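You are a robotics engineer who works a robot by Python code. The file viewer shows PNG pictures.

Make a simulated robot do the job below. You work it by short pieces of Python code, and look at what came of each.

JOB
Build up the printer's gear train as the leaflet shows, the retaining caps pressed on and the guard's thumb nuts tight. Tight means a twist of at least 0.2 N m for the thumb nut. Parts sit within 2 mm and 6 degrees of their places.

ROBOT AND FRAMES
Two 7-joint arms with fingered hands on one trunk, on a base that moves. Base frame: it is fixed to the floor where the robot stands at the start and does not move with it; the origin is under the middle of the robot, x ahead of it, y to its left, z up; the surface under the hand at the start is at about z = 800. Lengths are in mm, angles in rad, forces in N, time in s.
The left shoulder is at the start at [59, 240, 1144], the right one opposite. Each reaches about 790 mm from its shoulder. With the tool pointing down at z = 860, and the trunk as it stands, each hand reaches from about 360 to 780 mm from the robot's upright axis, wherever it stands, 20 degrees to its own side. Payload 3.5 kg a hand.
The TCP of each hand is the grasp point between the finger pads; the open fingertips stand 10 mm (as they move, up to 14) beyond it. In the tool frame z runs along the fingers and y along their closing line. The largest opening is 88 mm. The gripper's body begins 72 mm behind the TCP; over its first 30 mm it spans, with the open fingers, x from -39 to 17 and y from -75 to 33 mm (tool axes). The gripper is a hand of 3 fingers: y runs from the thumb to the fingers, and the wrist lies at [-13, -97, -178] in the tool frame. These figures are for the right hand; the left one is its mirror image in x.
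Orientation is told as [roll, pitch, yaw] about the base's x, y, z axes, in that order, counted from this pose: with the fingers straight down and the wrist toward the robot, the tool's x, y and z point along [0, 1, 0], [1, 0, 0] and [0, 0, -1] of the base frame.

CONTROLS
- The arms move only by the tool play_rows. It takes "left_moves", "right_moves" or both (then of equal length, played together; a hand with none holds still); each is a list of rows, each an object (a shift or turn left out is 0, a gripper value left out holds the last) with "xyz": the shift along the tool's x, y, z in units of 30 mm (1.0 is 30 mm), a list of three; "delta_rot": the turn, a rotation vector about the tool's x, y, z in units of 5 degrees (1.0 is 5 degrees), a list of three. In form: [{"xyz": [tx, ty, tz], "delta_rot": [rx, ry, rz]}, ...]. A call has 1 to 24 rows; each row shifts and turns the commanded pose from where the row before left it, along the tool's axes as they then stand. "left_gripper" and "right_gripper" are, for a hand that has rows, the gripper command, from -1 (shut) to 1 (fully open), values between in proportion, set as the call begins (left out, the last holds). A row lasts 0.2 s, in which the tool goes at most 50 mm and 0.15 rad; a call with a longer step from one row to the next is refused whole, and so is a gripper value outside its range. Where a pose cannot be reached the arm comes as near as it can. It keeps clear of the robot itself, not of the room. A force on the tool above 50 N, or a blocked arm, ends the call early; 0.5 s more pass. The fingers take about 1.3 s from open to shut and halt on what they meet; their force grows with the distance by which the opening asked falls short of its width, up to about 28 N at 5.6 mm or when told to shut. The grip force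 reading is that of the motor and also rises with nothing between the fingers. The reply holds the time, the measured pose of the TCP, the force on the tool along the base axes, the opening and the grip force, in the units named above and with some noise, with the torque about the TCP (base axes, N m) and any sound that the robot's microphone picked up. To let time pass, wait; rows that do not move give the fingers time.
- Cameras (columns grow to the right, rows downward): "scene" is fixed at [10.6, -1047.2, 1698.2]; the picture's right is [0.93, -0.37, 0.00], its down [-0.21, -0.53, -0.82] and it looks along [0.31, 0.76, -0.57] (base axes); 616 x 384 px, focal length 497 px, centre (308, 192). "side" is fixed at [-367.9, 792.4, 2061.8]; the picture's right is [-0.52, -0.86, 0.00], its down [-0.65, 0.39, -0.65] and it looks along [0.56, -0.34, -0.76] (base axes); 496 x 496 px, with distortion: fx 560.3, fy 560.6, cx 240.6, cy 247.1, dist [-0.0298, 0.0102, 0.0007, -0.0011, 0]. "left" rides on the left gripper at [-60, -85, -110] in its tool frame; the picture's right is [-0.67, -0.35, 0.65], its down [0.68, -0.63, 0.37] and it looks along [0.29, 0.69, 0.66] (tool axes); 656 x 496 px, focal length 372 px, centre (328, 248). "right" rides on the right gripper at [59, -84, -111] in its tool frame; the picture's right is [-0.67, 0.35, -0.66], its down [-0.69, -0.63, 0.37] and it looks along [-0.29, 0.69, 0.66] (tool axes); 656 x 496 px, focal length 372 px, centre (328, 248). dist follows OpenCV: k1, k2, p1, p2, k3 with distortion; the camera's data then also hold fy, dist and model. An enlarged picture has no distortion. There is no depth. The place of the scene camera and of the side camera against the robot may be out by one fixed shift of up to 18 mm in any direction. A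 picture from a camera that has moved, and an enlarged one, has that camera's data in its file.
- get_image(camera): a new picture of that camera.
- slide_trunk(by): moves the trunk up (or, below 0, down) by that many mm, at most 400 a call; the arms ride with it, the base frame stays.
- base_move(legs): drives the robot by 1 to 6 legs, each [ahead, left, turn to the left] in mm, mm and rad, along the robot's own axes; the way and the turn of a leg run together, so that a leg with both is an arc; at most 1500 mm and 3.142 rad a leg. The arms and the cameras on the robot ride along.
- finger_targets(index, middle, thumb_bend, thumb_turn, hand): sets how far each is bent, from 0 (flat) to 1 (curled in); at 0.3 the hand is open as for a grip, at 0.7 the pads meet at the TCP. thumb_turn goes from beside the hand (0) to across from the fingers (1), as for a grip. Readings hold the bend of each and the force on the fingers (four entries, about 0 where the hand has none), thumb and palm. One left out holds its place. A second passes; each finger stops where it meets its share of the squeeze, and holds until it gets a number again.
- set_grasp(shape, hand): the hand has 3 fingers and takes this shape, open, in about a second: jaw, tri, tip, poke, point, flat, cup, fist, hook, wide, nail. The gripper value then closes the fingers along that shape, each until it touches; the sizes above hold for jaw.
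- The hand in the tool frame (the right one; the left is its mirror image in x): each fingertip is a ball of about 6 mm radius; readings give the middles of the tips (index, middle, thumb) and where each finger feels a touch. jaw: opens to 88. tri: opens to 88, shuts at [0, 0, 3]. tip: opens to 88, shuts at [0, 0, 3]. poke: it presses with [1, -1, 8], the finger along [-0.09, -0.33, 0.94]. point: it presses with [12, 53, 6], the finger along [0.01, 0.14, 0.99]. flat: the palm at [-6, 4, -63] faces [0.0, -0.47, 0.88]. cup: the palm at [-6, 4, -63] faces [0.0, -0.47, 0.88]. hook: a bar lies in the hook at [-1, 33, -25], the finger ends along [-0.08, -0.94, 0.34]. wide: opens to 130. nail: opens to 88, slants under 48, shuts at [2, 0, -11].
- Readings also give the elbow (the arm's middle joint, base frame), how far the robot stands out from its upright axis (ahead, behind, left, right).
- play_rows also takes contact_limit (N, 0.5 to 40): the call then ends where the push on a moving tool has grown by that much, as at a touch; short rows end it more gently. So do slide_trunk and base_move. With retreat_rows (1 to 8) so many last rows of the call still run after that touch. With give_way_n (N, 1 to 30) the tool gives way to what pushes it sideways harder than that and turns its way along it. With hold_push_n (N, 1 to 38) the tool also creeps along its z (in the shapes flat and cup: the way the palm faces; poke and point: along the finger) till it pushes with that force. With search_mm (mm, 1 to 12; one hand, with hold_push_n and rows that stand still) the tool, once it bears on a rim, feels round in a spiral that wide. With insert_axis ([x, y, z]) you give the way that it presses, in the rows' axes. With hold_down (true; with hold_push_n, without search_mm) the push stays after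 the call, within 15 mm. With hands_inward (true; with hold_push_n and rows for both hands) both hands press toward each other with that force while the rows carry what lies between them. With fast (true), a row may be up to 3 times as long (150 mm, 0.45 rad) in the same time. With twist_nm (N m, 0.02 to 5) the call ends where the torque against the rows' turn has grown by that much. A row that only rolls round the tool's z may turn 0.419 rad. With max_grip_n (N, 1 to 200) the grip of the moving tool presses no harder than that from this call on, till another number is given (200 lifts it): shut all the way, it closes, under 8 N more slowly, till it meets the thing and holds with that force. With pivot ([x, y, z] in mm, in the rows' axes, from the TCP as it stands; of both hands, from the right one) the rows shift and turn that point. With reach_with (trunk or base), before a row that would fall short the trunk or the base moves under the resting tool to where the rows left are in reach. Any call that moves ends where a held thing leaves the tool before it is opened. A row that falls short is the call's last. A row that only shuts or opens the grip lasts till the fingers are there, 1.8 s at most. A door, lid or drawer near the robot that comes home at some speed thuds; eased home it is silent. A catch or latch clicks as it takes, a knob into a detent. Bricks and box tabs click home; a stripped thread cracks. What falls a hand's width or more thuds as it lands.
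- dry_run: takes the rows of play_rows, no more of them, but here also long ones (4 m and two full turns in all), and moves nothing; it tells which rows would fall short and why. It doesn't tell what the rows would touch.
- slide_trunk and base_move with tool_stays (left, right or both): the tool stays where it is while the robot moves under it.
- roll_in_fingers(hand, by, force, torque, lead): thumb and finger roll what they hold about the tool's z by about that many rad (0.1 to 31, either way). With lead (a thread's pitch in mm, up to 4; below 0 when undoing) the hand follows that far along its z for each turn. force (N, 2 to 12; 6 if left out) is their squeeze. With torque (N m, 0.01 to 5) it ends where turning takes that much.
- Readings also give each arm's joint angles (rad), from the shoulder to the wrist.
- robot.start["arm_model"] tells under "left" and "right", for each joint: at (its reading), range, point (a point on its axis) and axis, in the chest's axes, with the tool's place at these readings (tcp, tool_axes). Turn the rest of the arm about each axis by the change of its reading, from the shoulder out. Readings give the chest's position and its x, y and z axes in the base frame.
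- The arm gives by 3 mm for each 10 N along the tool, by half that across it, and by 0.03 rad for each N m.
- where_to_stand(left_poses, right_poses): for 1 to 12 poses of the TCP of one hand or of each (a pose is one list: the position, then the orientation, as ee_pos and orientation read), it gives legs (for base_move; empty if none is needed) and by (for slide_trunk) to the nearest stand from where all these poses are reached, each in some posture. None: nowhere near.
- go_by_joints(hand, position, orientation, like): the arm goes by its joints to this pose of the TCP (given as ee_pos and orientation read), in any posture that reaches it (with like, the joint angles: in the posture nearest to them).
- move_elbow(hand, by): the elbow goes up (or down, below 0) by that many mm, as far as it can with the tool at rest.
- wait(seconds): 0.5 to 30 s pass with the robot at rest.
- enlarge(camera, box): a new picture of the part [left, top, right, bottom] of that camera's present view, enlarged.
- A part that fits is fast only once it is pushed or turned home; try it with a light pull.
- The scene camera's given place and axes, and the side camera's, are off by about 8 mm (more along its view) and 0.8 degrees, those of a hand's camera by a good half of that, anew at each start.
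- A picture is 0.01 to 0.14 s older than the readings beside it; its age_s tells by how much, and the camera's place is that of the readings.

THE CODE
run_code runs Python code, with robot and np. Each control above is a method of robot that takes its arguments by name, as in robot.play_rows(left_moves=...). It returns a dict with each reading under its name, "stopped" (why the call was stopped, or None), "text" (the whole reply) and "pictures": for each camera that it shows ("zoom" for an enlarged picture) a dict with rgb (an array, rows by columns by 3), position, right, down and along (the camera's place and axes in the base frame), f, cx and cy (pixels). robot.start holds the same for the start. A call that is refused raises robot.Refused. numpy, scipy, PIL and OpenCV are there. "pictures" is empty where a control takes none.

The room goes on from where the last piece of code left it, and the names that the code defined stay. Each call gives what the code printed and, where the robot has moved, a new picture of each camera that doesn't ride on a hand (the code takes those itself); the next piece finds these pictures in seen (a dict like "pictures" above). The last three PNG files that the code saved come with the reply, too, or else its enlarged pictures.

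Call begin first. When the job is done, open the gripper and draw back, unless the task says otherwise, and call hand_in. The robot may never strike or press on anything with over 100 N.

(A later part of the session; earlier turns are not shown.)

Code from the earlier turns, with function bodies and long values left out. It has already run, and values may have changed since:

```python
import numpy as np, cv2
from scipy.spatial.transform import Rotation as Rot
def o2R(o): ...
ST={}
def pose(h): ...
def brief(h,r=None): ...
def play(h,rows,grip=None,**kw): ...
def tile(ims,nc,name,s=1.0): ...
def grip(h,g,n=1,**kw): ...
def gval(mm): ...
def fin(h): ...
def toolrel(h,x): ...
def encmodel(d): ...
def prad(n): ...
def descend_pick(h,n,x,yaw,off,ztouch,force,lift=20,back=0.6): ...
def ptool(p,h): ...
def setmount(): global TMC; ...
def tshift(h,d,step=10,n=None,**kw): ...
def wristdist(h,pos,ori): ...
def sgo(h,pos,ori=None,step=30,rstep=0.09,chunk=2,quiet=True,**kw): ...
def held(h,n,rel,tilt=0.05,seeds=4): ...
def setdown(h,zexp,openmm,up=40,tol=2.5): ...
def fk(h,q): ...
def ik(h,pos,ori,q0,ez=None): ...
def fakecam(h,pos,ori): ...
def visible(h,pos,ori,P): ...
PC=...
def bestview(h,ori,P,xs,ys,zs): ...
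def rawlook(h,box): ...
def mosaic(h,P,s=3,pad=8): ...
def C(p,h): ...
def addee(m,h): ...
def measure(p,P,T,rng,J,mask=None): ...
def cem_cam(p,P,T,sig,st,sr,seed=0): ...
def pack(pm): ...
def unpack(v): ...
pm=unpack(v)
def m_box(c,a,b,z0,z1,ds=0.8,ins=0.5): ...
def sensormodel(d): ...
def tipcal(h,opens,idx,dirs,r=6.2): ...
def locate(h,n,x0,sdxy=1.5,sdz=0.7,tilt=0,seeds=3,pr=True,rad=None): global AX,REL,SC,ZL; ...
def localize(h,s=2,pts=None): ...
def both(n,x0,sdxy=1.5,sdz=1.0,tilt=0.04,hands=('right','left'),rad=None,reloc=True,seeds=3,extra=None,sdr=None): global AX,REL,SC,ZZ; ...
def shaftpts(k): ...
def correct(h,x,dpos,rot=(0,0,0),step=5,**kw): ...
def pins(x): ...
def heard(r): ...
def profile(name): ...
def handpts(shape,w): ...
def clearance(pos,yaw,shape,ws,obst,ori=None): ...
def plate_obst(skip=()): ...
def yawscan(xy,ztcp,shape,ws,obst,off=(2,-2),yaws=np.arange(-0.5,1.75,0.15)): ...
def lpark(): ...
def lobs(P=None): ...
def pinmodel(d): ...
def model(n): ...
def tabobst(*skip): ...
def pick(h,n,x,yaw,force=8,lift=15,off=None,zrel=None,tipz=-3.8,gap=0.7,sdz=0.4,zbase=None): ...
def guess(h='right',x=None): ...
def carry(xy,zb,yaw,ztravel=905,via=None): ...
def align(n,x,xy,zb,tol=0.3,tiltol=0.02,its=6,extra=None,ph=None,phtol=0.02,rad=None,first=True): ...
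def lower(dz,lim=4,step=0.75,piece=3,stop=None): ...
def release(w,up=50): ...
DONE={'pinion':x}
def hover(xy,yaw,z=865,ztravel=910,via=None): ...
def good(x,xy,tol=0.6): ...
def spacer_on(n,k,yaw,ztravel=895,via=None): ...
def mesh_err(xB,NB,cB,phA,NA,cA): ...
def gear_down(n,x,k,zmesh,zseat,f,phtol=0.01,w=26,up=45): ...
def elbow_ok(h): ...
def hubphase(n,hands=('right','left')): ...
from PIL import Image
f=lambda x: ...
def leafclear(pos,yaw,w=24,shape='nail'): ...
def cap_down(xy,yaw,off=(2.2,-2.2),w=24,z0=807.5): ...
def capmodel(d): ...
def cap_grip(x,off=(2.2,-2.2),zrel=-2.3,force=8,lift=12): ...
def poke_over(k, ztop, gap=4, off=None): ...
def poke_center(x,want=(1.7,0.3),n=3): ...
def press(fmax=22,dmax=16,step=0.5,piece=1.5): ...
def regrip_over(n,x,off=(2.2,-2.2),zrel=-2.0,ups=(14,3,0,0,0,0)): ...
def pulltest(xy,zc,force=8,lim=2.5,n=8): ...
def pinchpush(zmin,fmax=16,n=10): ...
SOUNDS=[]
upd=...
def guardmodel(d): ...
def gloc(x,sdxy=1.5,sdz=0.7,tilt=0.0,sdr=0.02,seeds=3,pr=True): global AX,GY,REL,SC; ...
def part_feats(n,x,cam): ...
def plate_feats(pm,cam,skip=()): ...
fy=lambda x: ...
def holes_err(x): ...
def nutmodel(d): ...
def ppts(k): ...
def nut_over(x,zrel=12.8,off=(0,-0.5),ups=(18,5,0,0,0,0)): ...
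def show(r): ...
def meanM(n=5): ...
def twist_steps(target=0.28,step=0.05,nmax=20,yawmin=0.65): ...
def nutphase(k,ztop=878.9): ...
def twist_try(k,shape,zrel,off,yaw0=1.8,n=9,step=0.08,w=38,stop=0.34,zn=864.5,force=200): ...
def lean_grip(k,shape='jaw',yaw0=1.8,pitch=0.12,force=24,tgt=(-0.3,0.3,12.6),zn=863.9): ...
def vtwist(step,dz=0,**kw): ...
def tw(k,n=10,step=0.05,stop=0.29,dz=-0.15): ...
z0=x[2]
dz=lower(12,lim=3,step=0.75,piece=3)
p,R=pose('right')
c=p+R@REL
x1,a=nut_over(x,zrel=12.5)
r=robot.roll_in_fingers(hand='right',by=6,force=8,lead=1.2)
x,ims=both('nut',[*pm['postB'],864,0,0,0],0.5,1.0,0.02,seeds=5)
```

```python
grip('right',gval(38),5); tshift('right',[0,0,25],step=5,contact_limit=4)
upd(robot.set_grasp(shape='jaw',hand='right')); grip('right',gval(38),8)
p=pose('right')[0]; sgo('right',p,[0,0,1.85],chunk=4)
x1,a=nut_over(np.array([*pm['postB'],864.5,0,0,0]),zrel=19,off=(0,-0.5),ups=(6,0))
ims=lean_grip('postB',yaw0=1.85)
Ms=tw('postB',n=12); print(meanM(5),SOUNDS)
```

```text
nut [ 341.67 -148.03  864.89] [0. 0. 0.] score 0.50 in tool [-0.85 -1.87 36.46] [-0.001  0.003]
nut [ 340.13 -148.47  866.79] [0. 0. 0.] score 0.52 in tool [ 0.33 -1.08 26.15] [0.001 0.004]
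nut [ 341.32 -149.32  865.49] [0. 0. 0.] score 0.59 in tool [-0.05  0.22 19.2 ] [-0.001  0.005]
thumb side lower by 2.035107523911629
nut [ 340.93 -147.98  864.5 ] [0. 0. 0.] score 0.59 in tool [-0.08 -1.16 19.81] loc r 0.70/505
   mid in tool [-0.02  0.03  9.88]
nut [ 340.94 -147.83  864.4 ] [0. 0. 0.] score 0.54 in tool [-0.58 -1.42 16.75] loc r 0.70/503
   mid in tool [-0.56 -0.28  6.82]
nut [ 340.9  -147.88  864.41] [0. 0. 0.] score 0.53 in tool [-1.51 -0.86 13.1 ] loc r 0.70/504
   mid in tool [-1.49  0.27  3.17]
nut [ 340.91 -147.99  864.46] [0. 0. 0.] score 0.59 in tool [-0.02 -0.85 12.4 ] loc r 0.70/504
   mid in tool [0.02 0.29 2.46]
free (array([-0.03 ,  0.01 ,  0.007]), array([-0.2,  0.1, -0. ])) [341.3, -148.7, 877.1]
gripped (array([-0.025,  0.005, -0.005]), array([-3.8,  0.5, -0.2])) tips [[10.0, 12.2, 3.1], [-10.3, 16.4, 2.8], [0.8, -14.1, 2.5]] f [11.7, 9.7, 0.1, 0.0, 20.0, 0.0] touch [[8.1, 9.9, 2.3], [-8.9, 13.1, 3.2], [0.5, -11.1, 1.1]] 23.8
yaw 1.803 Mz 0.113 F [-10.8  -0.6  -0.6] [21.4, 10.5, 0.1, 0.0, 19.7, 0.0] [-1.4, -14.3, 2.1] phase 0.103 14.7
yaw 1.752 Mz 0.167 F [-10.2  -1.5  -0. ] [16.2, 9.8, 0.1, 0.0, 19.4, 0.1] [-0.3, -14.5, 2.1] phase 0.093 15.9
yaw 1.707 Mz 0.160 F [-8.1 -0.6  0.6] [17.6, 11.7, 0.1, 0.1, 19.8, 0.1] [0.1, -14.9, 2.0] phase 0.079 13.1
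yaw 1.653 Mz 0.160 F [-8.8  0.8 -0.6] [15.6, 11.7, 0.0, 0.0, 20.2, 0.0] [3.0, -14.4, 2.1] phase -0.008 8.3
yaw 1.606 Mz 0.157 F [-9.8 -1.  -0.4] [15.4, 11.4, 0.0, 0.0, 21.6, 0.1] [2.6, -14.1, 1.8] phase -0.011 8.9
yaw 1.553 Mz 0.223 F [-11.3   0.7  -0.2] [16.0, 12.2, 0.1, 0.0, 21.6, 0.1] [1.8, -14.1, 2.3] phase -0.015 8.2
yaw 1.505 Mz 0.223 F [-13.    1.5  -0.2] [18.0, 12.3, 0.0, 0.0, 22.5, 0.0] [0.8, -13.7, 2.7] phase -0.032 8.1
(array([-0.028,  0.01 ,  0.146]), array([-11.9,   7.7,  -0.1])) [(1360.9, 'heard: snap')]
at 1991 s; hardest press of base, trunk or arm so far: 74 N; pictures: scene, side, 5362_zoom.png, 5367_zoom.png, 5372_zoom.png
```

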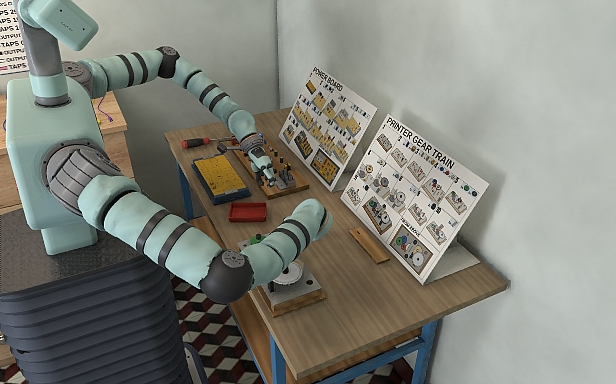

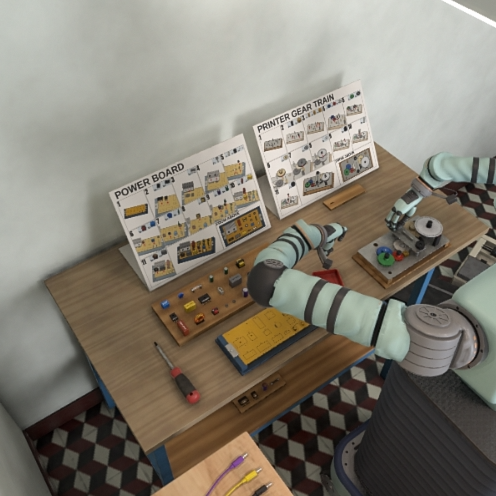

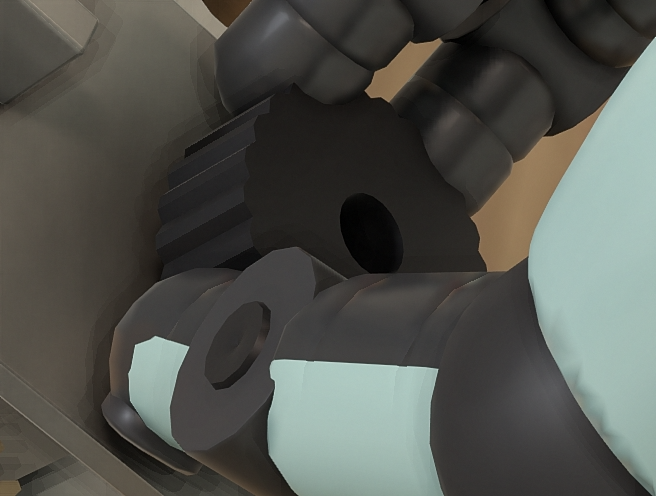

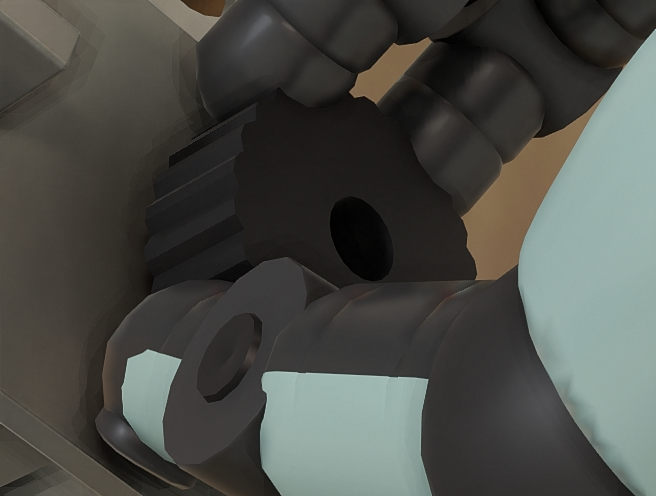

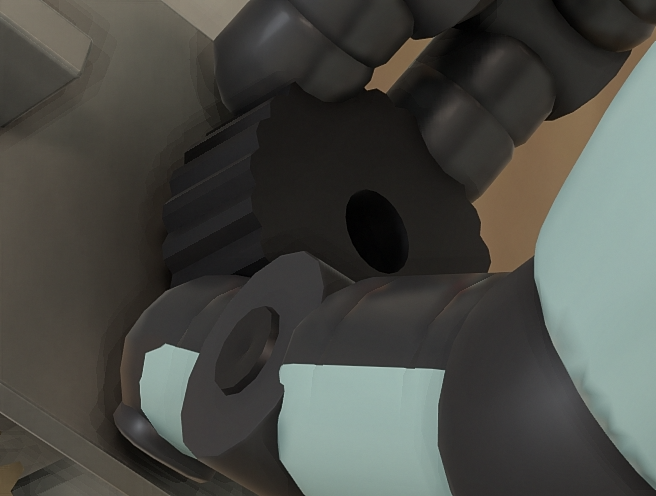

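```python
def tw(k,n=10,step=0.05,stop=0.28,dz=-0.15):
    Ms=[]; F=meanM(1)[1]
    for i in range(n):
        p,R=pose('right'); Ft=R.T@F; ex=np.clip(Ft[0]-4,-8,8)*0.07
        d=R@[ex,0,0]+[0,0,dz]
        r=play('right',[{'xyz':(R.T@d/30).tolist(),'delta_rot':(R.T@[0,0,-step]/np.radians(5)).tolist()}]); m0=ST['right_moment'][2]; M,F=meanM(2); Ms.append((m0+2*M[2])/3)
        print('yaw %.3f'%ST['right_orientation'][2],'Mz %.3f'%Ms[-1],'F',F,ST['right_finger forces'],ST['right_fingertips'][2],'phase %.3f %.1f'%nutphase(k)[:2])
        if Ms[-1]>stop or np.linalg.norm(F)>13: break
    return Ms
grip('right',gval(40),6); tshift('right',[0,0,6],step=3,contact_limit=4)
ims=lean_grip('postB',yaw0=1.9,pitch=0.15,force=25,tgt=(-0.6,0.6,12.7))
Ms=tw('postB',n=12); print(meanM(3),SOUNDS)
```

```text
thumb side lower by 2.5404482520511866
nut [ 340.92 -147.89  864.43] [0. 0. 0.] score 0.62 in tool [-0.17 -2.24 17.51] loc r 0.69/510
   mid in tool [-0.19 -0.73  7.62]
nut [ 340.92 -148.01  864.55] [0. 0. 0.] score 0.63 in tool [-0.64 -1.58 17.86] loc r 0.70/511
   mid in tool [-0.66 -0.07  7.98]
nut [ 340.93 -147.97  864.5 ] [0. 0. 0.] score 0.67 in tool [-0.77 -1.27 12.9 ] loc r 0.68/507
   mid in tool [-0.79  0.24  3.01]
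free (array([-0.03 , -0.003, -0.003]), array([-0.2, -0.1,  0.2])) [340.4, -149.5, 877.7]
gripped (array([-0.055, -0.005, -0.02 ]), array([-0.9, -1.2, -0.3])) tips [[5.9, 15.9, 3.3], [-8.7, 16.5, 3.3], [0.4, -13.9, 1.7]] f [15.6, 8.4, 0.0, 0.0, 23.8, 0.1] touch [[5.7, 13.6, 3.4], [-7.0, 14.0, 1.2], [-0.8, -9.9, 1.7]] 25.3
yaw 1.855 Mz 0.033 F [-2.9 -2.3  0. ] [16.1, 7.8, 0.0, 0.0, 24.1, 0.0] [0.4, -13.9, 1.7] phase 0.124 17.7
yaw 1.804 Mz 0.080 F [-4.  -2.6  0.3] [15.9, 7.8, 0.0, 0.0, 24.0, 0.0] [-1.3, -13.2, 2.1] phase 0.124 14.7
yaw 1.758 Mz 0.113 F [-3.2 -3.   1.4] [17.1, 8.0, 0.0, 0.0, 24.6, 0.0] [-1.2, -12.0, 2.0] phase 0.109 14.8
yaw 1.707 Mz 0.180 F [-4.9 -2.6  1. ] [18.5, 7.0, 0.0, 0.1, 24.6, 0.0] [-1.6, -13.8, 1.6] phase 0.078 12.6
yaw 1.658 Mz 0.163 F [-2.9 -1.7  1.8] [19.8, 7.5, 0.1, 0.0, 24.2, 0.0] [0.9, -14.4, 2.3] phase -0.060 11.2
yaw 1.608 Mz 0.167 F [-4.6 -1.   1.4] [19.9, 8.6, 0.0, 0.0, 24.3, 0.0] [0.9, -14.4, 2.3] phase -0.095 11.0
yaw 1.558 Mz 0.170 F [-5.4 -2.2  2.1] [20.1, 8.8, 0.0, 0.0, 26.1, 0.0] [0.2, -13.8, 2.1] phase -0.094 10.6
yaw 1.514 Mz 0.223 F [-7.3 -2.2  2.1] [21.5, 8.5, 0.0, 0.1, 26.2, 0.0] [-1.0, -14.3, 2.2] phase -0.118 9.7
yaw 1.460 Mz 0.217 F [-5.4 -1.6  1.5] [21.1, 8.2, 0.0, 0.1, 26.5, 0.0] [-1.0, -14.3, 2.2] phase 0.100 8.9
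yaw 1.408 Mz 0.197 F [-4.5 -2.6  1.6] [20.1, 7.8, 0.0, 0.0, 25.7, 0.0] [-0.9, -14.2, 2.1] phase 0.036 7.7
yaw 1.367 Mz 0.227 F [-4.  -0.2  1.1] [21.6, 8.9, 0.0, 0.0, 25.1, 0.0] [-0.9, -14.2, 2.1] phase 0.012 7.1
yaw 1.311 Mz 0.223 F [-6.1  0.1  0.8] [22.3, 8.4, 0.0, 0.1, 25.3, 0.0] [-0.9, -14.2, 2.1] phase -0.032 6.0
(array([-0.063, -0.017,  0.24 ]), array([-6.3,  0.4,  1.2])) [(1360.9, 'heard: snap')]
at 2024 s; hardest press of base, trunk or arm so far: 74 N; pictures: scene, side, 5462_zoom.png, 5467_zoom.png, 5472_zoom.png
```

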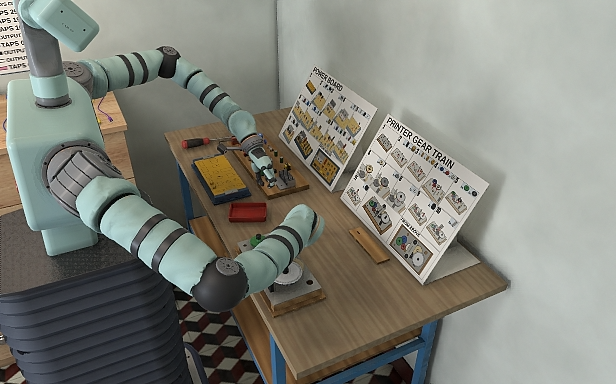

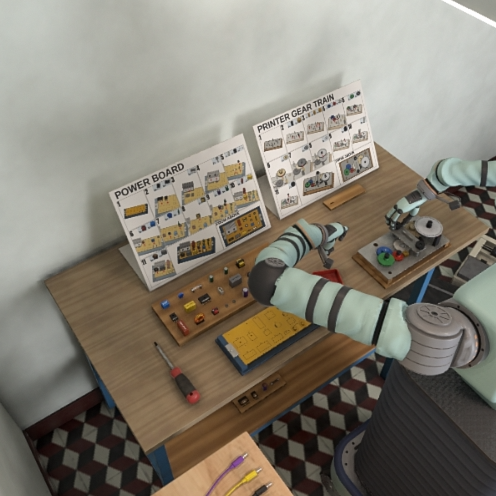

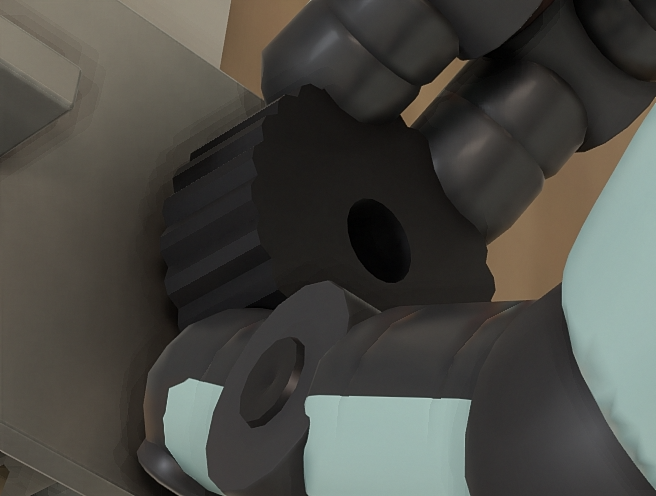

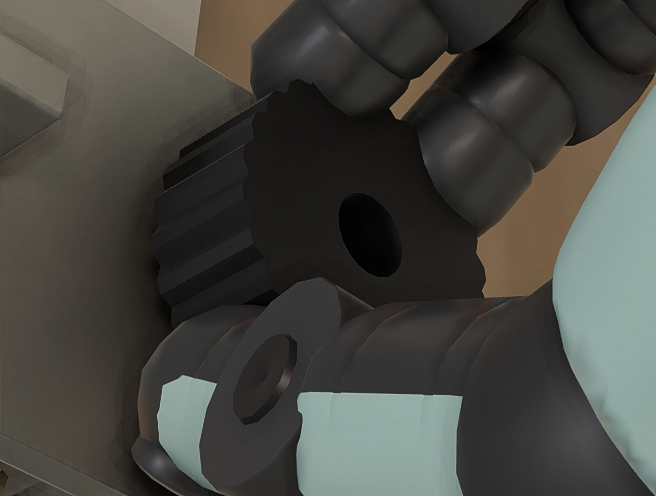

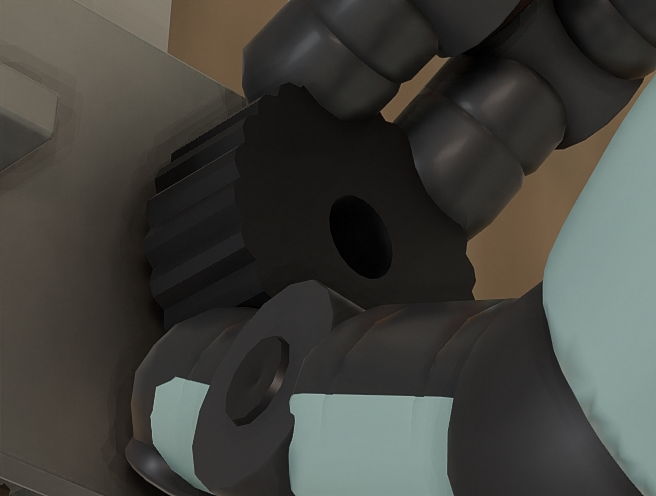

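```python
Ms=tw('postB',n=9,stop=0.30,dz=-0.1); print(meanM(5),SOUNDS)
```

```text
yaw 1.253 Mz 0.150 F [-3.1  6.1 -0.4] [18.1, 4.5, 0.1, 0.0, 0.0, 0.0] [10.5, 9.1, -6.8] phase -0.090 6.4
yaw 1.257 Mz 0.047 F [ 1.9  9.6 -0.1] [0.0, 6.8, 0.0, 0.1, 0.1, 0.1] [11.3, 9.8, -4.6] phase -0.091 6.5
yaw 1.206 Mz 0.067 F [ 2.4 10.   0.2] [0.0, 7.4, 0.1, 0.1, 0.0, 0.0] [11.3, 9.8, -4.6] phase -0.082 6.1
yaw 1.156 Mz 0.053 F [ 2.6 10.4 -0.6] [0.0, 7.5, 0.0, 0.0, 0.0, 0.0] [11.3, 9.8, -4.6] phase -0.078 6.1
yaw 1.109 Mz 0.057 F [ 0.4  9.6 -0.2] [0.1, 6.9, 0.0, 0.1, 0.1, 0.1] [11.3, 9.8, -4.6] phase -0.081 6.2
yaw 1.056 Mz 0.073 F [ 0.4 12.  -2. ] [0.1, 6.8, 0.0, 0.0, 0.0, 0.0] [10.5, 9.6, -4.6] phase -0.104 5.8
yaw 1.007 Mz 0.100 F [ 0.2 12.2 -1.4] [0.0, 7.3, 0.0, 0.1, 0.1, 0.0] [10.5, 9.6, -4.6] phase -0.095 5.8
yaw 0.958 Mz 0.117 F [ 1.1 12.   0.6] [0.0, 7.4, 0.0, 0.1, 0.1, 0.0] [10.5, 9.6, -4.6] phase -0.099 5.4
yaw 0.904 Mz 0.103 F [ 1.3 12.  -0.4] [0.1, 7.1, 0.0, 0.1, 0.0, 0.0] [10.5, 9.6, -4.6] phase -0.095 6.2
(array([ 0.002, -0.002,  0.118]), array([ 0.8, 12. , -0.7])) [(1360.9, 'heard: snap')]
at 2043 s; hardest press of base, trunk or arm so far: 74 N; pictures: scene, side, 5512_zoom.png, 5517_zoom.png, 5522_zoom.png
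```

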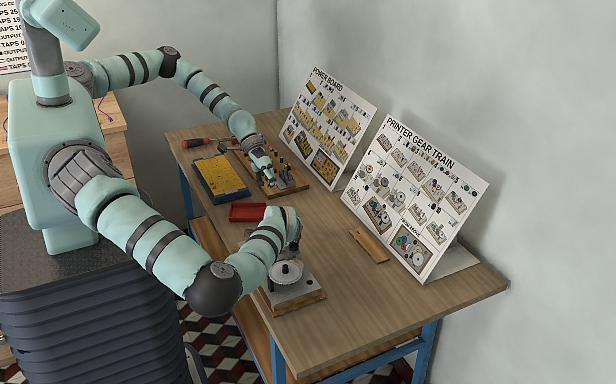

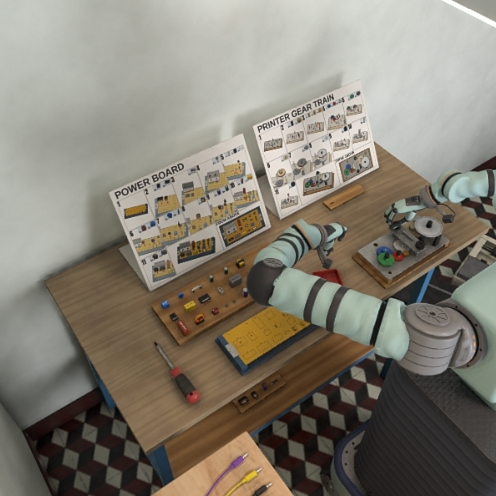

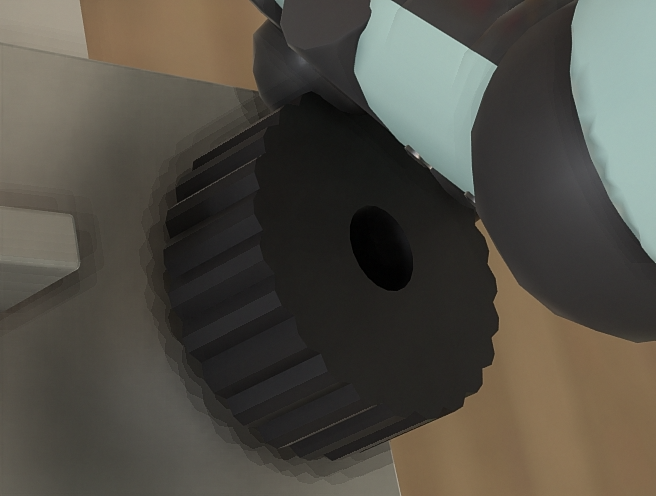

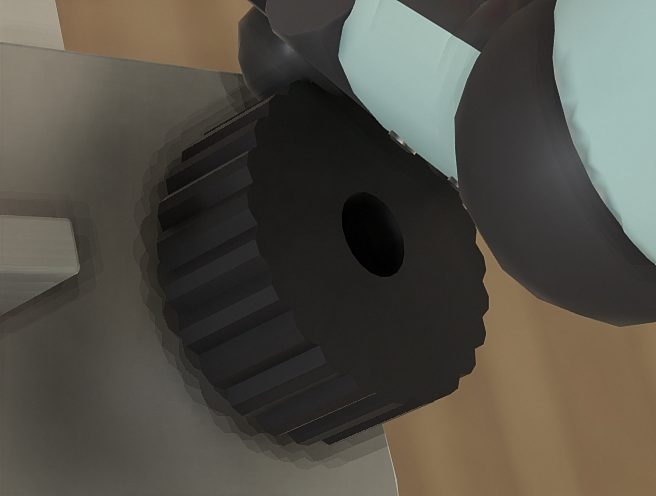

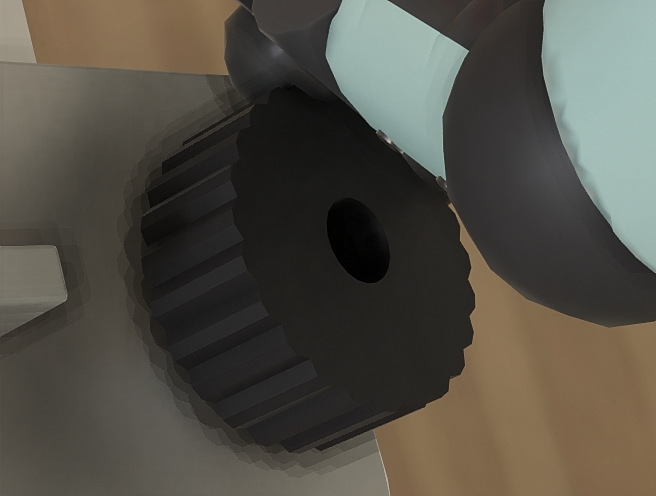

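```python
grip('right',gval(40),6); tshift('right',[0,0,6],step=3,contact_limit=4)
def lean_pos(k,yaw0=1.85,pitch=0.15,tgt=(-0.6,0.4,12.5),zn=864.2):
    p,R=pose('right'); R1=o2R([0,0,yaw0])@Rot.from_rotvec([-pitch,0,0]).as_matrix()
    sgo('right',p,R1,chunk=4); x=np.array([*pm[k],zn,0,0,0])
    for i in range(6):
        x1,ims=both('nut',x,0.3,0.3,0.0,seeds=2,hands=('right',)); p,R=pose('right')
        mid=REL+R.T@[0,0,10]; e=R@(mid-np.array([tgt[0],tgt[1],tgt[2]-10]))
        if np.abs(e).max()<0.6: break
        r=tshift('right',e*(0.7 if np.abs(e).max()<1.3 else 1),step=3,contact_limit=3)
        if r['stopped']: print('touch',brief('right'),fin('right')); tshift('right',[0,0,1.2],step=0.6); break
def stroke(k,ang=0.55,n=5,force=25,dz=-1.0,ex=0.3):
    ph0=nutphase(k)[:2]
    grip('right',-1,5,max_grip_n=force); F0=ST['right_wrist_force']; g=ST['right_grasp_force']
    p,R=pose('right'); w=R.T@[0,0,-ang/n]/np.radians(5); d=(R.T@[0,0,dz/n]+[ex/n,0,0])/30
    r=play('right',[{'xyz':d.tolist(),'delta_rot':w.tolist()}]*n,twist_nm=0.33); m=[ST['right_moment'][2]]; st=r['stopped']
    for i in range(2): upd(robot.wait(seconds=0.5)); m.append(ST['right_moment'][2])
    print('grip',g,'F0',F0,'| yaw %.3f'%ST['right_orientation'][2],'Mz',m,'F',ST['right_wrist_force'],ST['right_finger forces'],ST['right_fingertips'][2],st or '')
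    grip('right',gval(38),5); return np.mean(m)
lean_pos('postB'); m=stroke('postB')
```

```text
nut [ 340.91 -148.05  864.53] [0. 0. 0.] score 0.52 in tool [ 1.26 -7.24 17.6 ] loc r 0.69/479
nut [ 340.93 -147.97  864.43] [0. 0. 0.] score 0.59 in tool [-1.38 -1.43 11.53] loc r 0.68/502
nut [ 340.91 -148.03  864.46] [0. 0. 0.] score 0.64 in tool [-0.33 -0.75 12.08] loc r 0.68/504
grip 24.3 F0 [-4.4, 0.3, -0.8] | yaw 1.307 Mz [0.09, 0.05, 0.12] F [-4.1, 19.2, 0.1] [25.0, 8.0, 0.1, 0.1, 0.1, 0.1] [9.6, 8.7, -5.2]
at 2064 s; hardest press of base, trunk or arm so far: 74 N; pictures: scene, side, 5554_zoom.png, 5556_zoom.png, 5558_zoom.png
```

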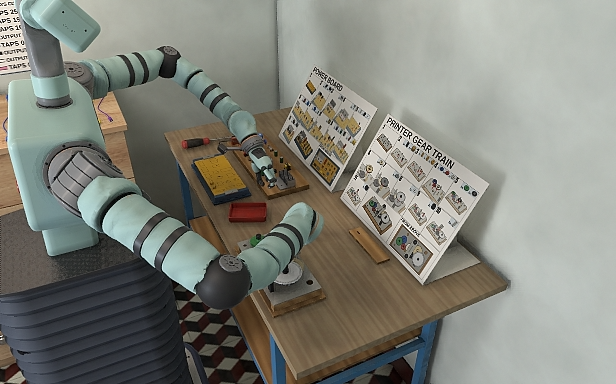

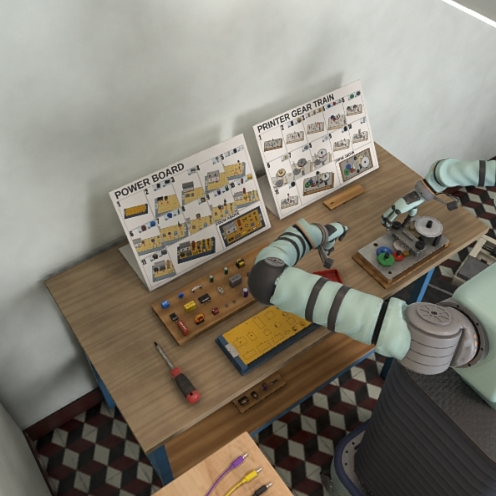

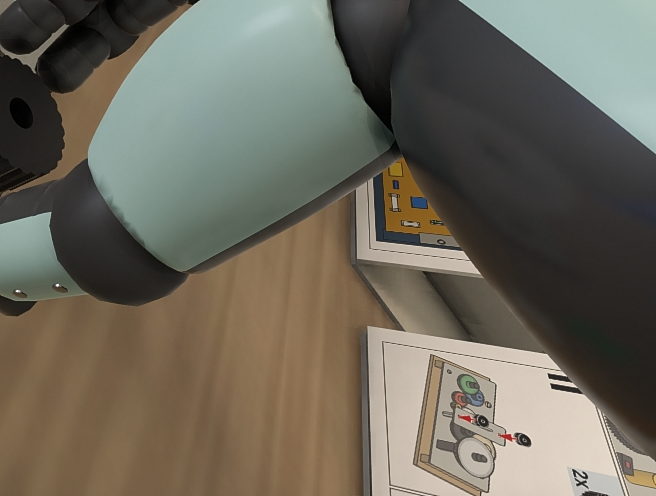

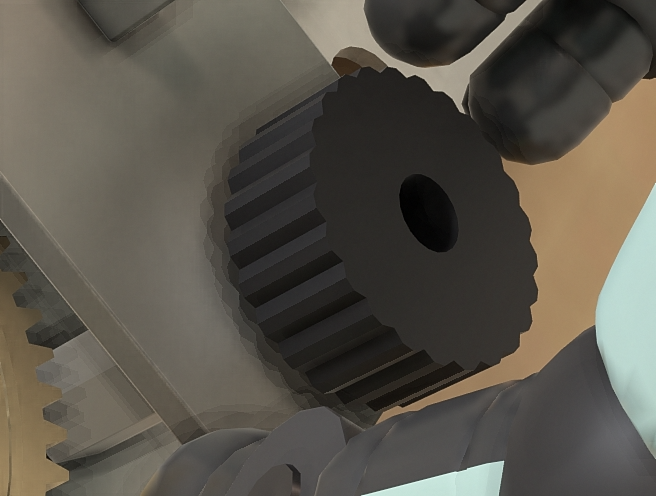

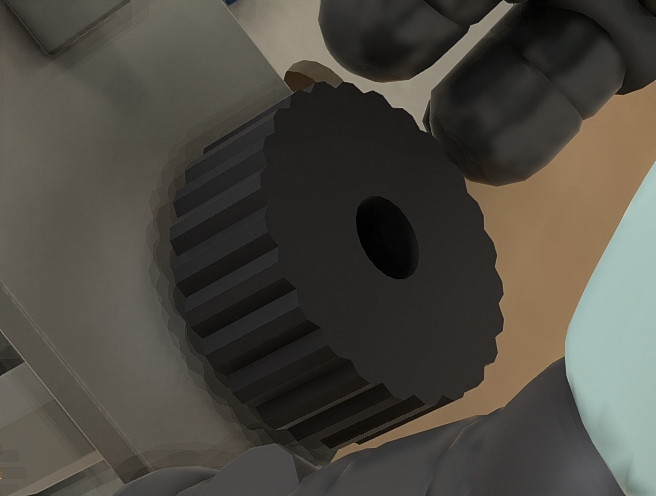

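```python
def tw(k,n=10,step=0.05,stop=0.28,dz=-0.15,fx=4):
    Ms=[]; F=meanM(1)[1]
    for i in range(n):
        p,R=pose('right'); Ft=R.T@F; ex=np.clip(Ft[0]-fx,-8,8)*0.07
        d=R@[ex,0,0]+[0,0,dz]
        r=play('right',[{'xyz':(R.T@d/30).tolist(),'delta_rot':(R.T@[0,0,-step]/np.radians(5)).tolist()}]); m0=ST['right_moment'][2]; M,F=meanM(2); Ms.append((m0+2*M[2])/3)
        print('yaw %.3f'%ST['right_orientation'][2],'Mz %.3f'%Ms[-1],'Ft',(R.T@F).round(1),ST['right_finger forces'],ST['right_fingertips'][2],'phase %.3f %.1f'%nutphase(k)[:2])
        if ST['right_finger forces'][4]<3: print('thumb off'); grip('right',gval(38),5); break
        if Ms[-1]>stop or np.linalg.norm(F)>13: break
    return Ms
tshift('right',[0,0,22],step=5,contact_limit=4)
upd(robot.set_grasp(shape='tri',hand='right')); grip('right',gval(38),8)
p=pose('right')[0]; sgo('right',p,[0,0,1.85],chunk=4)
x1,a=nut_over(np.array([*pm['postB'],864.5,0,0,0]),zrel=19,off=(0,-0.5),ups=(6,0))
lean_pos('postB',pitch=0.1,tgt=(0.3,0.3,12.4))
print('free',meanM(3)); grip('right',-1,7,max_grip_n=24); print('gripped',meanM(2),fin('right'),ST['right_grasp_force'])
Ms=tw('postB',n=12,stop=0.3,fx=3)
```

```text
nut [ 341.18 -148.09  865.2 ] [0. 0. 0.] score 0.51 in tool [-0.44  0.25 31.97] [ 0.004 -0.006]
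nut [ 340.87 -148.33  866.03] [0. 0. 0.] score 0.51 in tool [-0.79 -0.29 25.77] [ 0.003 -0.007]
nut [ 342.39 -149.85  864.56] [0. 0. 0.] score 0.53 in tool [ 0.47 -0.76 19.2 ] [ 0.002 -0.006]
nut [ 340.95 -148.05  864.61] [0. 0. 0.] score 0.55 in tool [ 1.13 -2.35 19.6 ] loc r 0.70/482
nut [ 340.97 -147.95  864.46] [0. 0. 0.] score 0.61 in tool [-0.42  0.07 12.38] loc r 0.71/505
nut [ 341.   -147.79  864.32] [0. 0. 0.] score 0.52 in tool [-0.48 -1.14 11.75] loc r 0.71/503
nut [ 340.93 -148.06  864.55] [0. 0. 0.] score 0.62 in tool [ 0.63 -0.91 12.04] loc r 0.71/502
free (array([0.02 , 0.003, 0.   ]), array([-0.5, -0.1, -0.3]))
gripped (array([ 0.005, -0.01 ,  0.01 ]), array([1. , 0.6, 0.6])) tips [[8.0, 15.6, 2.8], [-6.9, 15.9, 2.6], [0.8, -13.8, 2.1]] f [10.9, 13.3, 0.0, 0.0, 22.0, 0.0] touch [[5.9, 13.2, 2.9], [-6.0, 12.7, 3.5], [0.6, -11.0, 1.6]] 24.2
yaw 1.806 Mz 0.037 Ft [ 1.5 -0.   0.1] [11.9, 12.5, 0.0, 0.0, 22.1, 0.1] [0.1, -14.2, 1.8] phase -0.095 15.8
yaw 1.756 Mz 0.130 Ft [2.1 0.9 0.3] [13.5, 12.0, 0.0, 0.0, 22.1, 0.0] [0.1, -14.2, 1.8] phase -0.105 14.5
yaw 1.713 Mz 0.183 Ft [ 2.2 -0.8 -0.2] [13.9, 12.5, 0.0, 0.0, 23.1, 0.0] [0.3, -13.5, 2.1] phase -0.106 14.0
yaw 1.660 Mz 0.257 Ft [4.7 1.1 0.1] [14.3, 10.2, 0.0, 0.0, 22.1, 0.0] [0.4, -14.5, 2.6] phase 0.110 13.1
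yaw 1.606 Mz 0.267 Ft [ 5.  -0.3 -0.5] [16.1, 10.3, 0.0, 0.0, 23.6, 0.0] [0.6, -15.1, 2.1] phase 0.054 12.0
yaw 1.560 Mz 0.267 Ft [ 3.3 -1.5 -1.1] [15.8, 10.2, 0.0, 0.0, 24.8, 0.0] [0.6, -15.1, 2.1] phase 0.026 11.1
yaw 1.509 Mz 0.277 Ft [ 4.6 -0.8 -0.9] [16.2, 10.0, 0.0, 0.1, 24.6, 0.0] [0.6, -15.1, 2.1] phase -0.007 9.4
yaw 1.463 Mz 0.277 Ft [ 4.2 -0.3 -1.4] [16.5, 12.4, 0.1, 0.0, 24.4, 0.1] [0.6, -15.1, 2.1] phase -0.039 9.6
yaw 1.403 Mz 0.243 Ft [ 3.9 -0.7 -1.3] [18.2, 13.2, 0.1, 0.0, 25.0, 0.0] [0.2, -14.6, 2.3] phase -0.038 8.7
yaw 1.352 Mz 0.050 Ft [ 2.9 13.5  0.2] [0.1, 12.8, 0.0, 0.0, 0.1, 0.0] [11.8, 8.1, -5.7] phase -0.033 7.5
thumb off
at 2100 s; hardest press of base, trunk or arm so far: 74 N; pictures: scene, side, 5656_zoom.png, 5661_zoom.png, 5666_zoom.png
```

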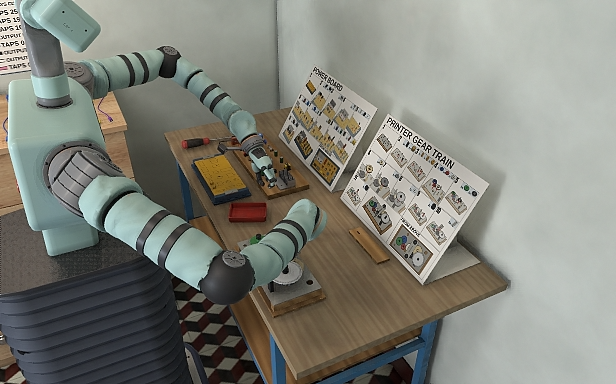

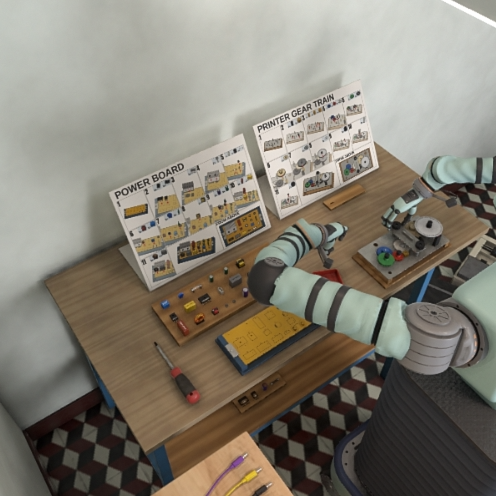

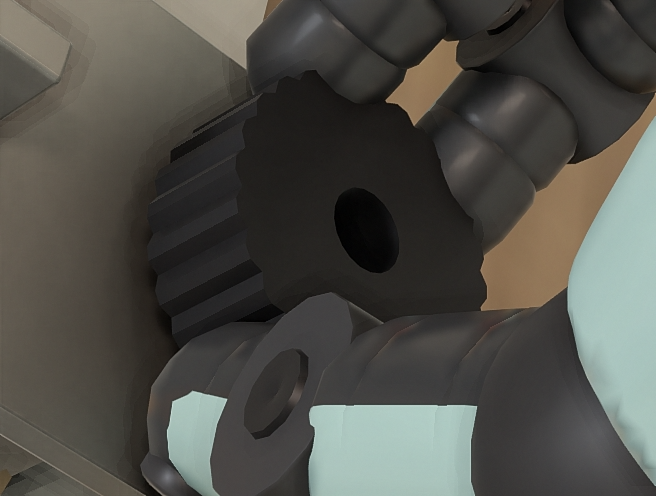

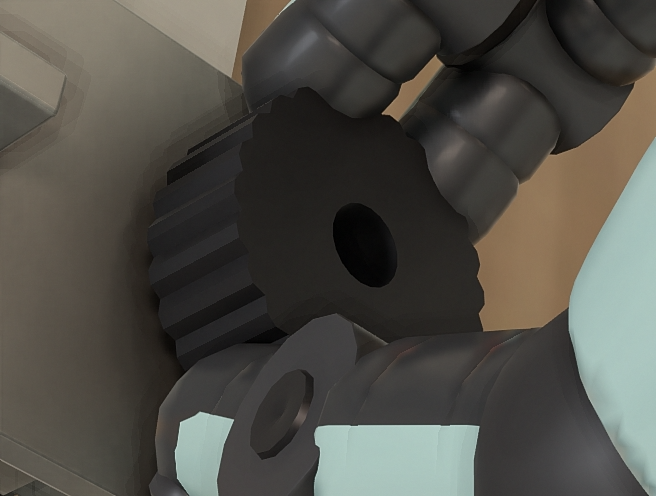

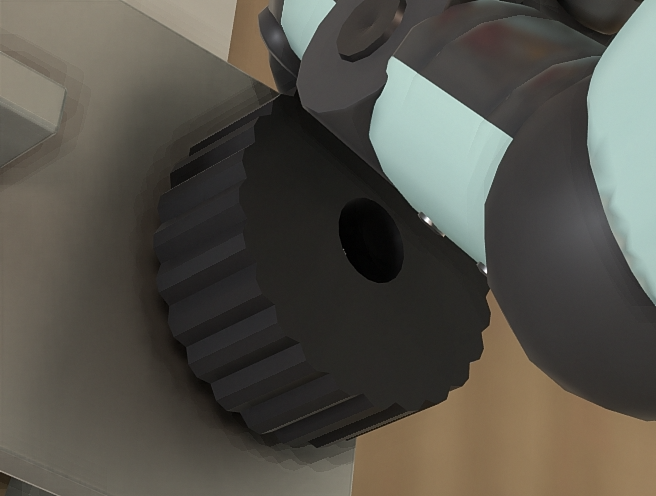

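```python
r=tshift('right',[0,0,35],step=5,contact_limit=4); print(brief('right'))
ok=hover(pm['postF'][:2],1.85,z=895,ztravel=915); print(ok,ST['right_joint angles'])
x1,a=nut_over(np.array([*pm['postF'],864.5,0,0,0]),zrel=19,off=(0,-0.5),ups=(6,0))
lean_pos('postF',pitch=0.1,tgt=(0.4,0.3,12.4),zn=863.9)
print('free',meanM(3)); grip('right',-1,7,max_grip_n=24); print('gripped',meanM(2),fin('right'),ST['right_grasp_force'])
Ms=tw('postF',n=8,stop=0.275,fx=3); print(meanM(2))
grip('right',gval(38),5); print(brief('right'),fin('right'),SOUNDS)
```

```text
right t=2101.5 pos [340.5, -148.0, 912.3] ori [0.0, -0.106, 1.352] F [0.4, 0.6, -0.2] M [0.01, -0.02, 0.02] open 40.1 grip 0.1 stop=None
True [0.81, 1.199, -0.981, 1.92, 2.189, -1.229, -0.785]
nut [ 248.63 -155.11  865.6 ] [0. 0. 0.] score 0.51 in tool [ 0.41 -1.24 28.39] [0.003 0.   ]
nut [ 249.45 -155.17  865.54] [0. 0. 0.] score 0.54 in tool [ 0.02 -0.91 24.82] [0.003 0.001]
nut [ 249.81 -155.53  865.13] [0. 0. 0.] score 0.53 in tool [-0.86 -0.63 18.71] [ 0.001 -0.   ]
nut [ 249.83 -154.22  863.54] [0. 0. 0.] score 0.52 in tool [-0.44 -2.27 19.16] loc r 0.61/147
nut [ 249.85 -154.28  863.38] [0. 0. 0.] score 0.54 in tool [-0.35 -0.68 11.3 ] loc r 0.53/148
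nut [ 249.8  -154.55  863.41] [0. 0. 0.] score 0.53 in tool [ 0.58 -0.1  11.92] loc r 0.52/159
free (array([-0.013,  0.007, -0.003]), array([-0.2, -0.2,  0. ]))
gripped (array([-0.025, -0.02 ,  0.005]), array([ 0.6, -2.3, -0.2])) tips [[6.3, 16.9, 3.4], [-7.3, 17.8, 2.9], [-0.1, -13.9, 2.0]] f [10.5, 11.6, 0.0, 0.0, 21.9, 0.0] touch [[4.7, 15.0, 3.0], [-6.6, 15.0, 2.6], [-0.2, -9.8, 2.3]] 23.6
yaw 1.801 Mz 0.067 Ft [ 0.5 -3.2 -0.3] [10.4, 11.6, 0.0, 0.0, 22.8, 0.0] [0.0, -13.1, 1.7] phase -0.028 20.9
yaw 1.751 Mz 0.143 Ft [ 2.  -2.4 -0. ] [11.1, 10.9, 0.0, 0.1, 22.5, 0.1] [-0.2, -12.7, 1.5] phase -0.032 14.1
yaw 1.704 Mz 0.187 Ft [ 2.4 -2.2 -0.2] [11.9, 10.1, 0.1, 0.1, 22.6, 0.0] [-0.2, -12.7, 1.5] phase -0.026 18.2
yaw 1.654 Mz 0.237 Ft [ 1.5 -2.4 -0.6] [12.7, 9.8, 0.0, 0.0, 25.4, 0.0] [-0.4, -13.8, 2.5] phase -0.037 17.5
yaw 1.599 Mz 0.197 Ft [-2.2 -3.7 -0.6] [13.5, 7.3, 0.0, 0.1, 25.2, 0.1] [-0.5, -14.2, 2.3] phase -0.035 10.5
yaw 1.556 Mz 0.210 Ft [-3.3 -2.  -0.8] [15.4, 11.3, 0.0, 0.1, 24.4, 0.0] [-0.5, -14.2, 2.3] phase -0.041 17.2
yaw 1.504 Mz 0.247 Ft [-1.4 -3.2 -0.1] [15.5, 8.6, 0.1, 0.0, 25.2, 0.0] [-1.1, -12.7, 2.0] phase -0.050 9.8
yaw 1.458 Mz 0.247 Ft [-2.8 -3.  -0.7] [14.7, 7.1, 0.0, 0.0, 24.6, 0.0] [-1.1, -12.7, 2.0] phase -0.030 12.7
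(array([-0.025,  0.015,  0.235]), array([ 1.6, -1.8,  0.3]))
right t=2130.8 pos [251.6, -155.7, 877.1] ori [0.0, -0.097, 1.446] F [0.1, -0.6, 0.1] M [0.01, -0.02, 0.0] open 39.0 grip 0.0 stop=None tips [[7.9, 25.3, 3.3], [-6.8, 25.0, 2.3], [0.0, -25.6, 2.6]] f [0.0, 0.1, 0.0, 0.0, 0.1, 0.0] touch None [(1360.9, 'heard: snap')]
at 2131 s; hardest press of base, trunk or arm so far: 74 N; pictures: scene, side, 5742_zoom.png, 5747_zoom.png, 5752_zoom.png
```

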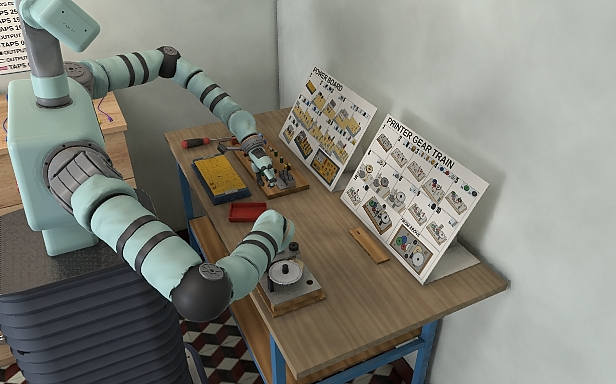

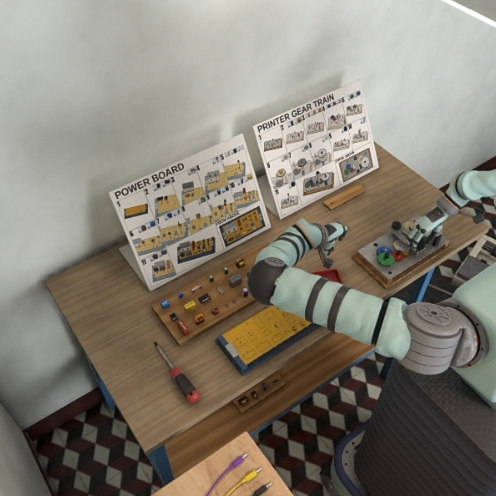

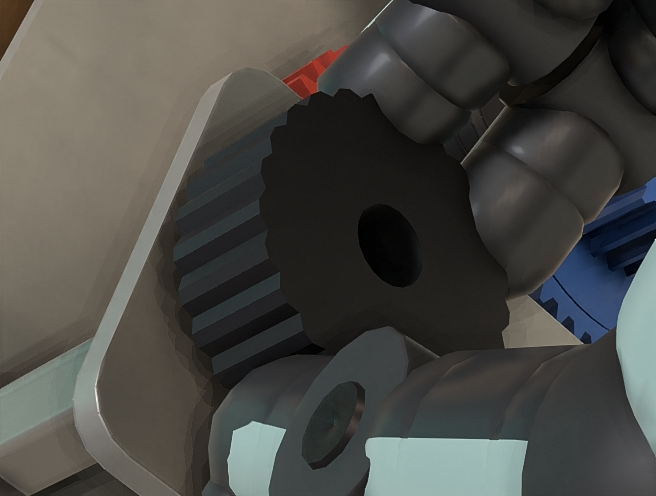

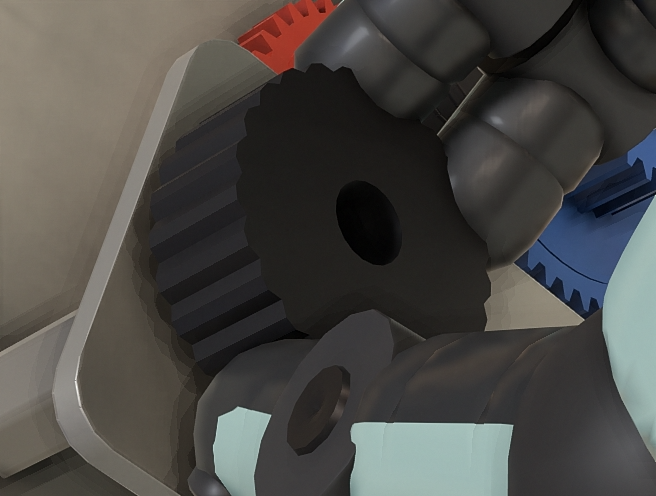

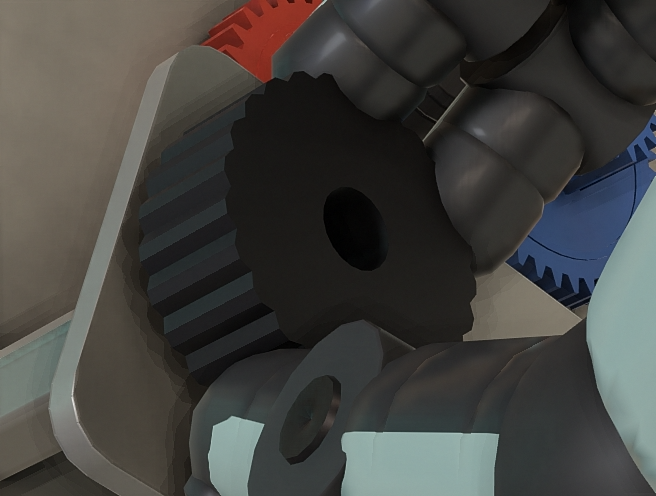

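```python
r=tshift('right',[0,0,45],step=5,contact_limit=4)
print(sgo('right',[300,-170,945],[0,0,0.9],chunk=4),brief('right'))
A=mosaic('right',PC,s=2); B=mosaic('left',PC,s=2)
for k,n,sdr in (('nutF','nut',0),('capE','cap',0),('capG','cap',0),('capR','cap',0),('enc','enc',0),('guard','guard',0.005),('green','green',0.05),('blue','blue',0.05),('red','red',0.07),('grey','grey',0.035),('cream','cream',0.035),('dark','dark',0.04),('white','white',0.045),('pinion','pinion',0.13)):
    x0=DONE[k].copy(); x0[3:5]=0
    x,_=both(n,x0,0.3,0.4,0.005,seeds=4,reloc=(k=='nutF'),sdr=sdr,rad=62 if k=='guard' else None); print('   ',k,'moved',(x[:3]-DONE[k][:3]).round(2))
x,_=both('nut',[*pm['postB'],863.8,0,0,0],0.3,0.4,0.005,seeds=4,reloc=False)
Image.fromarray(np.asarray(A['rgb']).astype('uint8')).save('a.png'); Image.fromarray(np.asarray(B['rgb']).astype('uint8')).save('b.png')
```

```text
True right t=2135.3 pos [298.1, -169.5, 945.9] ori [0.001, 0.007, 0.898] F [-0.1, -0.5, -0.5] M [0.01, -0.01, 0.03] open 39.0 grip 0.1 stop=None
nut [ 249.35 -154.    863.74] [0.002 0.005 0.   ] score 0.54 in tool [ 49.33 -18.62  80.9 ] loc r 0.63/720 l 0.49/832
    nutF moved [0.03 0.35 0.1 ]
cap [ 290.4  -225.18  882.86] [0.002 0.002 0.   ] score 0.79 in tool [-27.06 -48.87  61.75] loc r 0.63/720
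    capE moved [0.1  0.01 0.05]
cap [275.36 -59.05 854.64] [ 0.    -0.001  0.   ] score 0.74 in tool [88.09 71.91 89.54] loc r 0.63/720
    capG moved [ 0.17 -0.05  0.01]
cap [ 271.51 -101.68  845.31] [-0.001 -0.     0.   ] score 0.75 in tool [64.53 36.23 99.02] loc r 0.63/720
    capR moved [ 0.15 -0.13  0.06]
enc [ 290.42 -225.34  871.74] [-0.002 -0.001  0.   ] score 0.60 in tool [-27.19 -48.92  72.85] loc r 0.64/720
    enc moved [-0.14  0.    0.1 ]
guard [ 295.5  -150.55  862.24] [-0.007 -0.001  3.21 ] score 0.47 in tool [15.38 12.82 82.08] loc r 0.64/720
    guard moved [ 0.14 -0.38 -0.17]
green [275.38 -59.09 839.9 ] [-0.001 -0.001 -0.325] score 0.55 in tool [ 88.01  71.98 104.28] loc r 0.63/720
    green moved [-0.05 -0.04  0.04]
blue [300.96 -77.71 830.95] [-0.    -0.     0.603] score 0.50 in tool [ 56.37  73.4  113.14] loc r 0.64/720
    blue moved [ 0.06  0.05 -0.04]
red [ 272.01 -101.82  830.97] [ 0.001  0.    -0.457] score 0.39 in tool [ 64.01  36.51 113.36] loc r 0.63/720
    red moved [-0.04  0.28  0.03]
grey [ 290.42 -225.08  858.18] [ 0.004 -0.003  0.705] score 0.12 in tool [-27.08 -48.63  86.43] loc r 0.63/720
    grey moved [-0.08 -0.21  0.41]
cream [ 318.02 -193.44  849.  ] [-0.     0.003  0.35 ] score 0.11 in tool [-29.    -6.63  95.34] loc r 0.63/720
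    cream moved [-0.26 -0.13  0.05]
dark [ 284.79 -173.19  839.95] [-0.    -0.003 -0.501] score 0.21 in tool [  9.59 -11.43 104.53] loc r 0.63/720
    dark moved [0.2  0.18 0.08]
white [ 294.34 -138.56  830.94] [-0.     0.001  0.307] score 0.31 in tool [ 23.66  21.67 113.38] loc r 0.64/720
    white moved [ 0.03 -0.03 -0.06]
pinion [ 265.41 -124.86  831.14] [-0.001 -0.003 -0.932] score 0.27 in tool [ 54.83  14.37 113.3 ] loc r 0.63/720
    pinion moved [0.02 0.1  0.08]
nut [ 341.21 -147.35  863.69] [ 0.001 -0.001  0.   ] score 0.74 in tool [-18.4   43.78  80.39] loc r 0.63/720
at 2135 s; hardest press of base, trunk or arm so far: 74 N; pictures: scene, side, a.png, b.png
```

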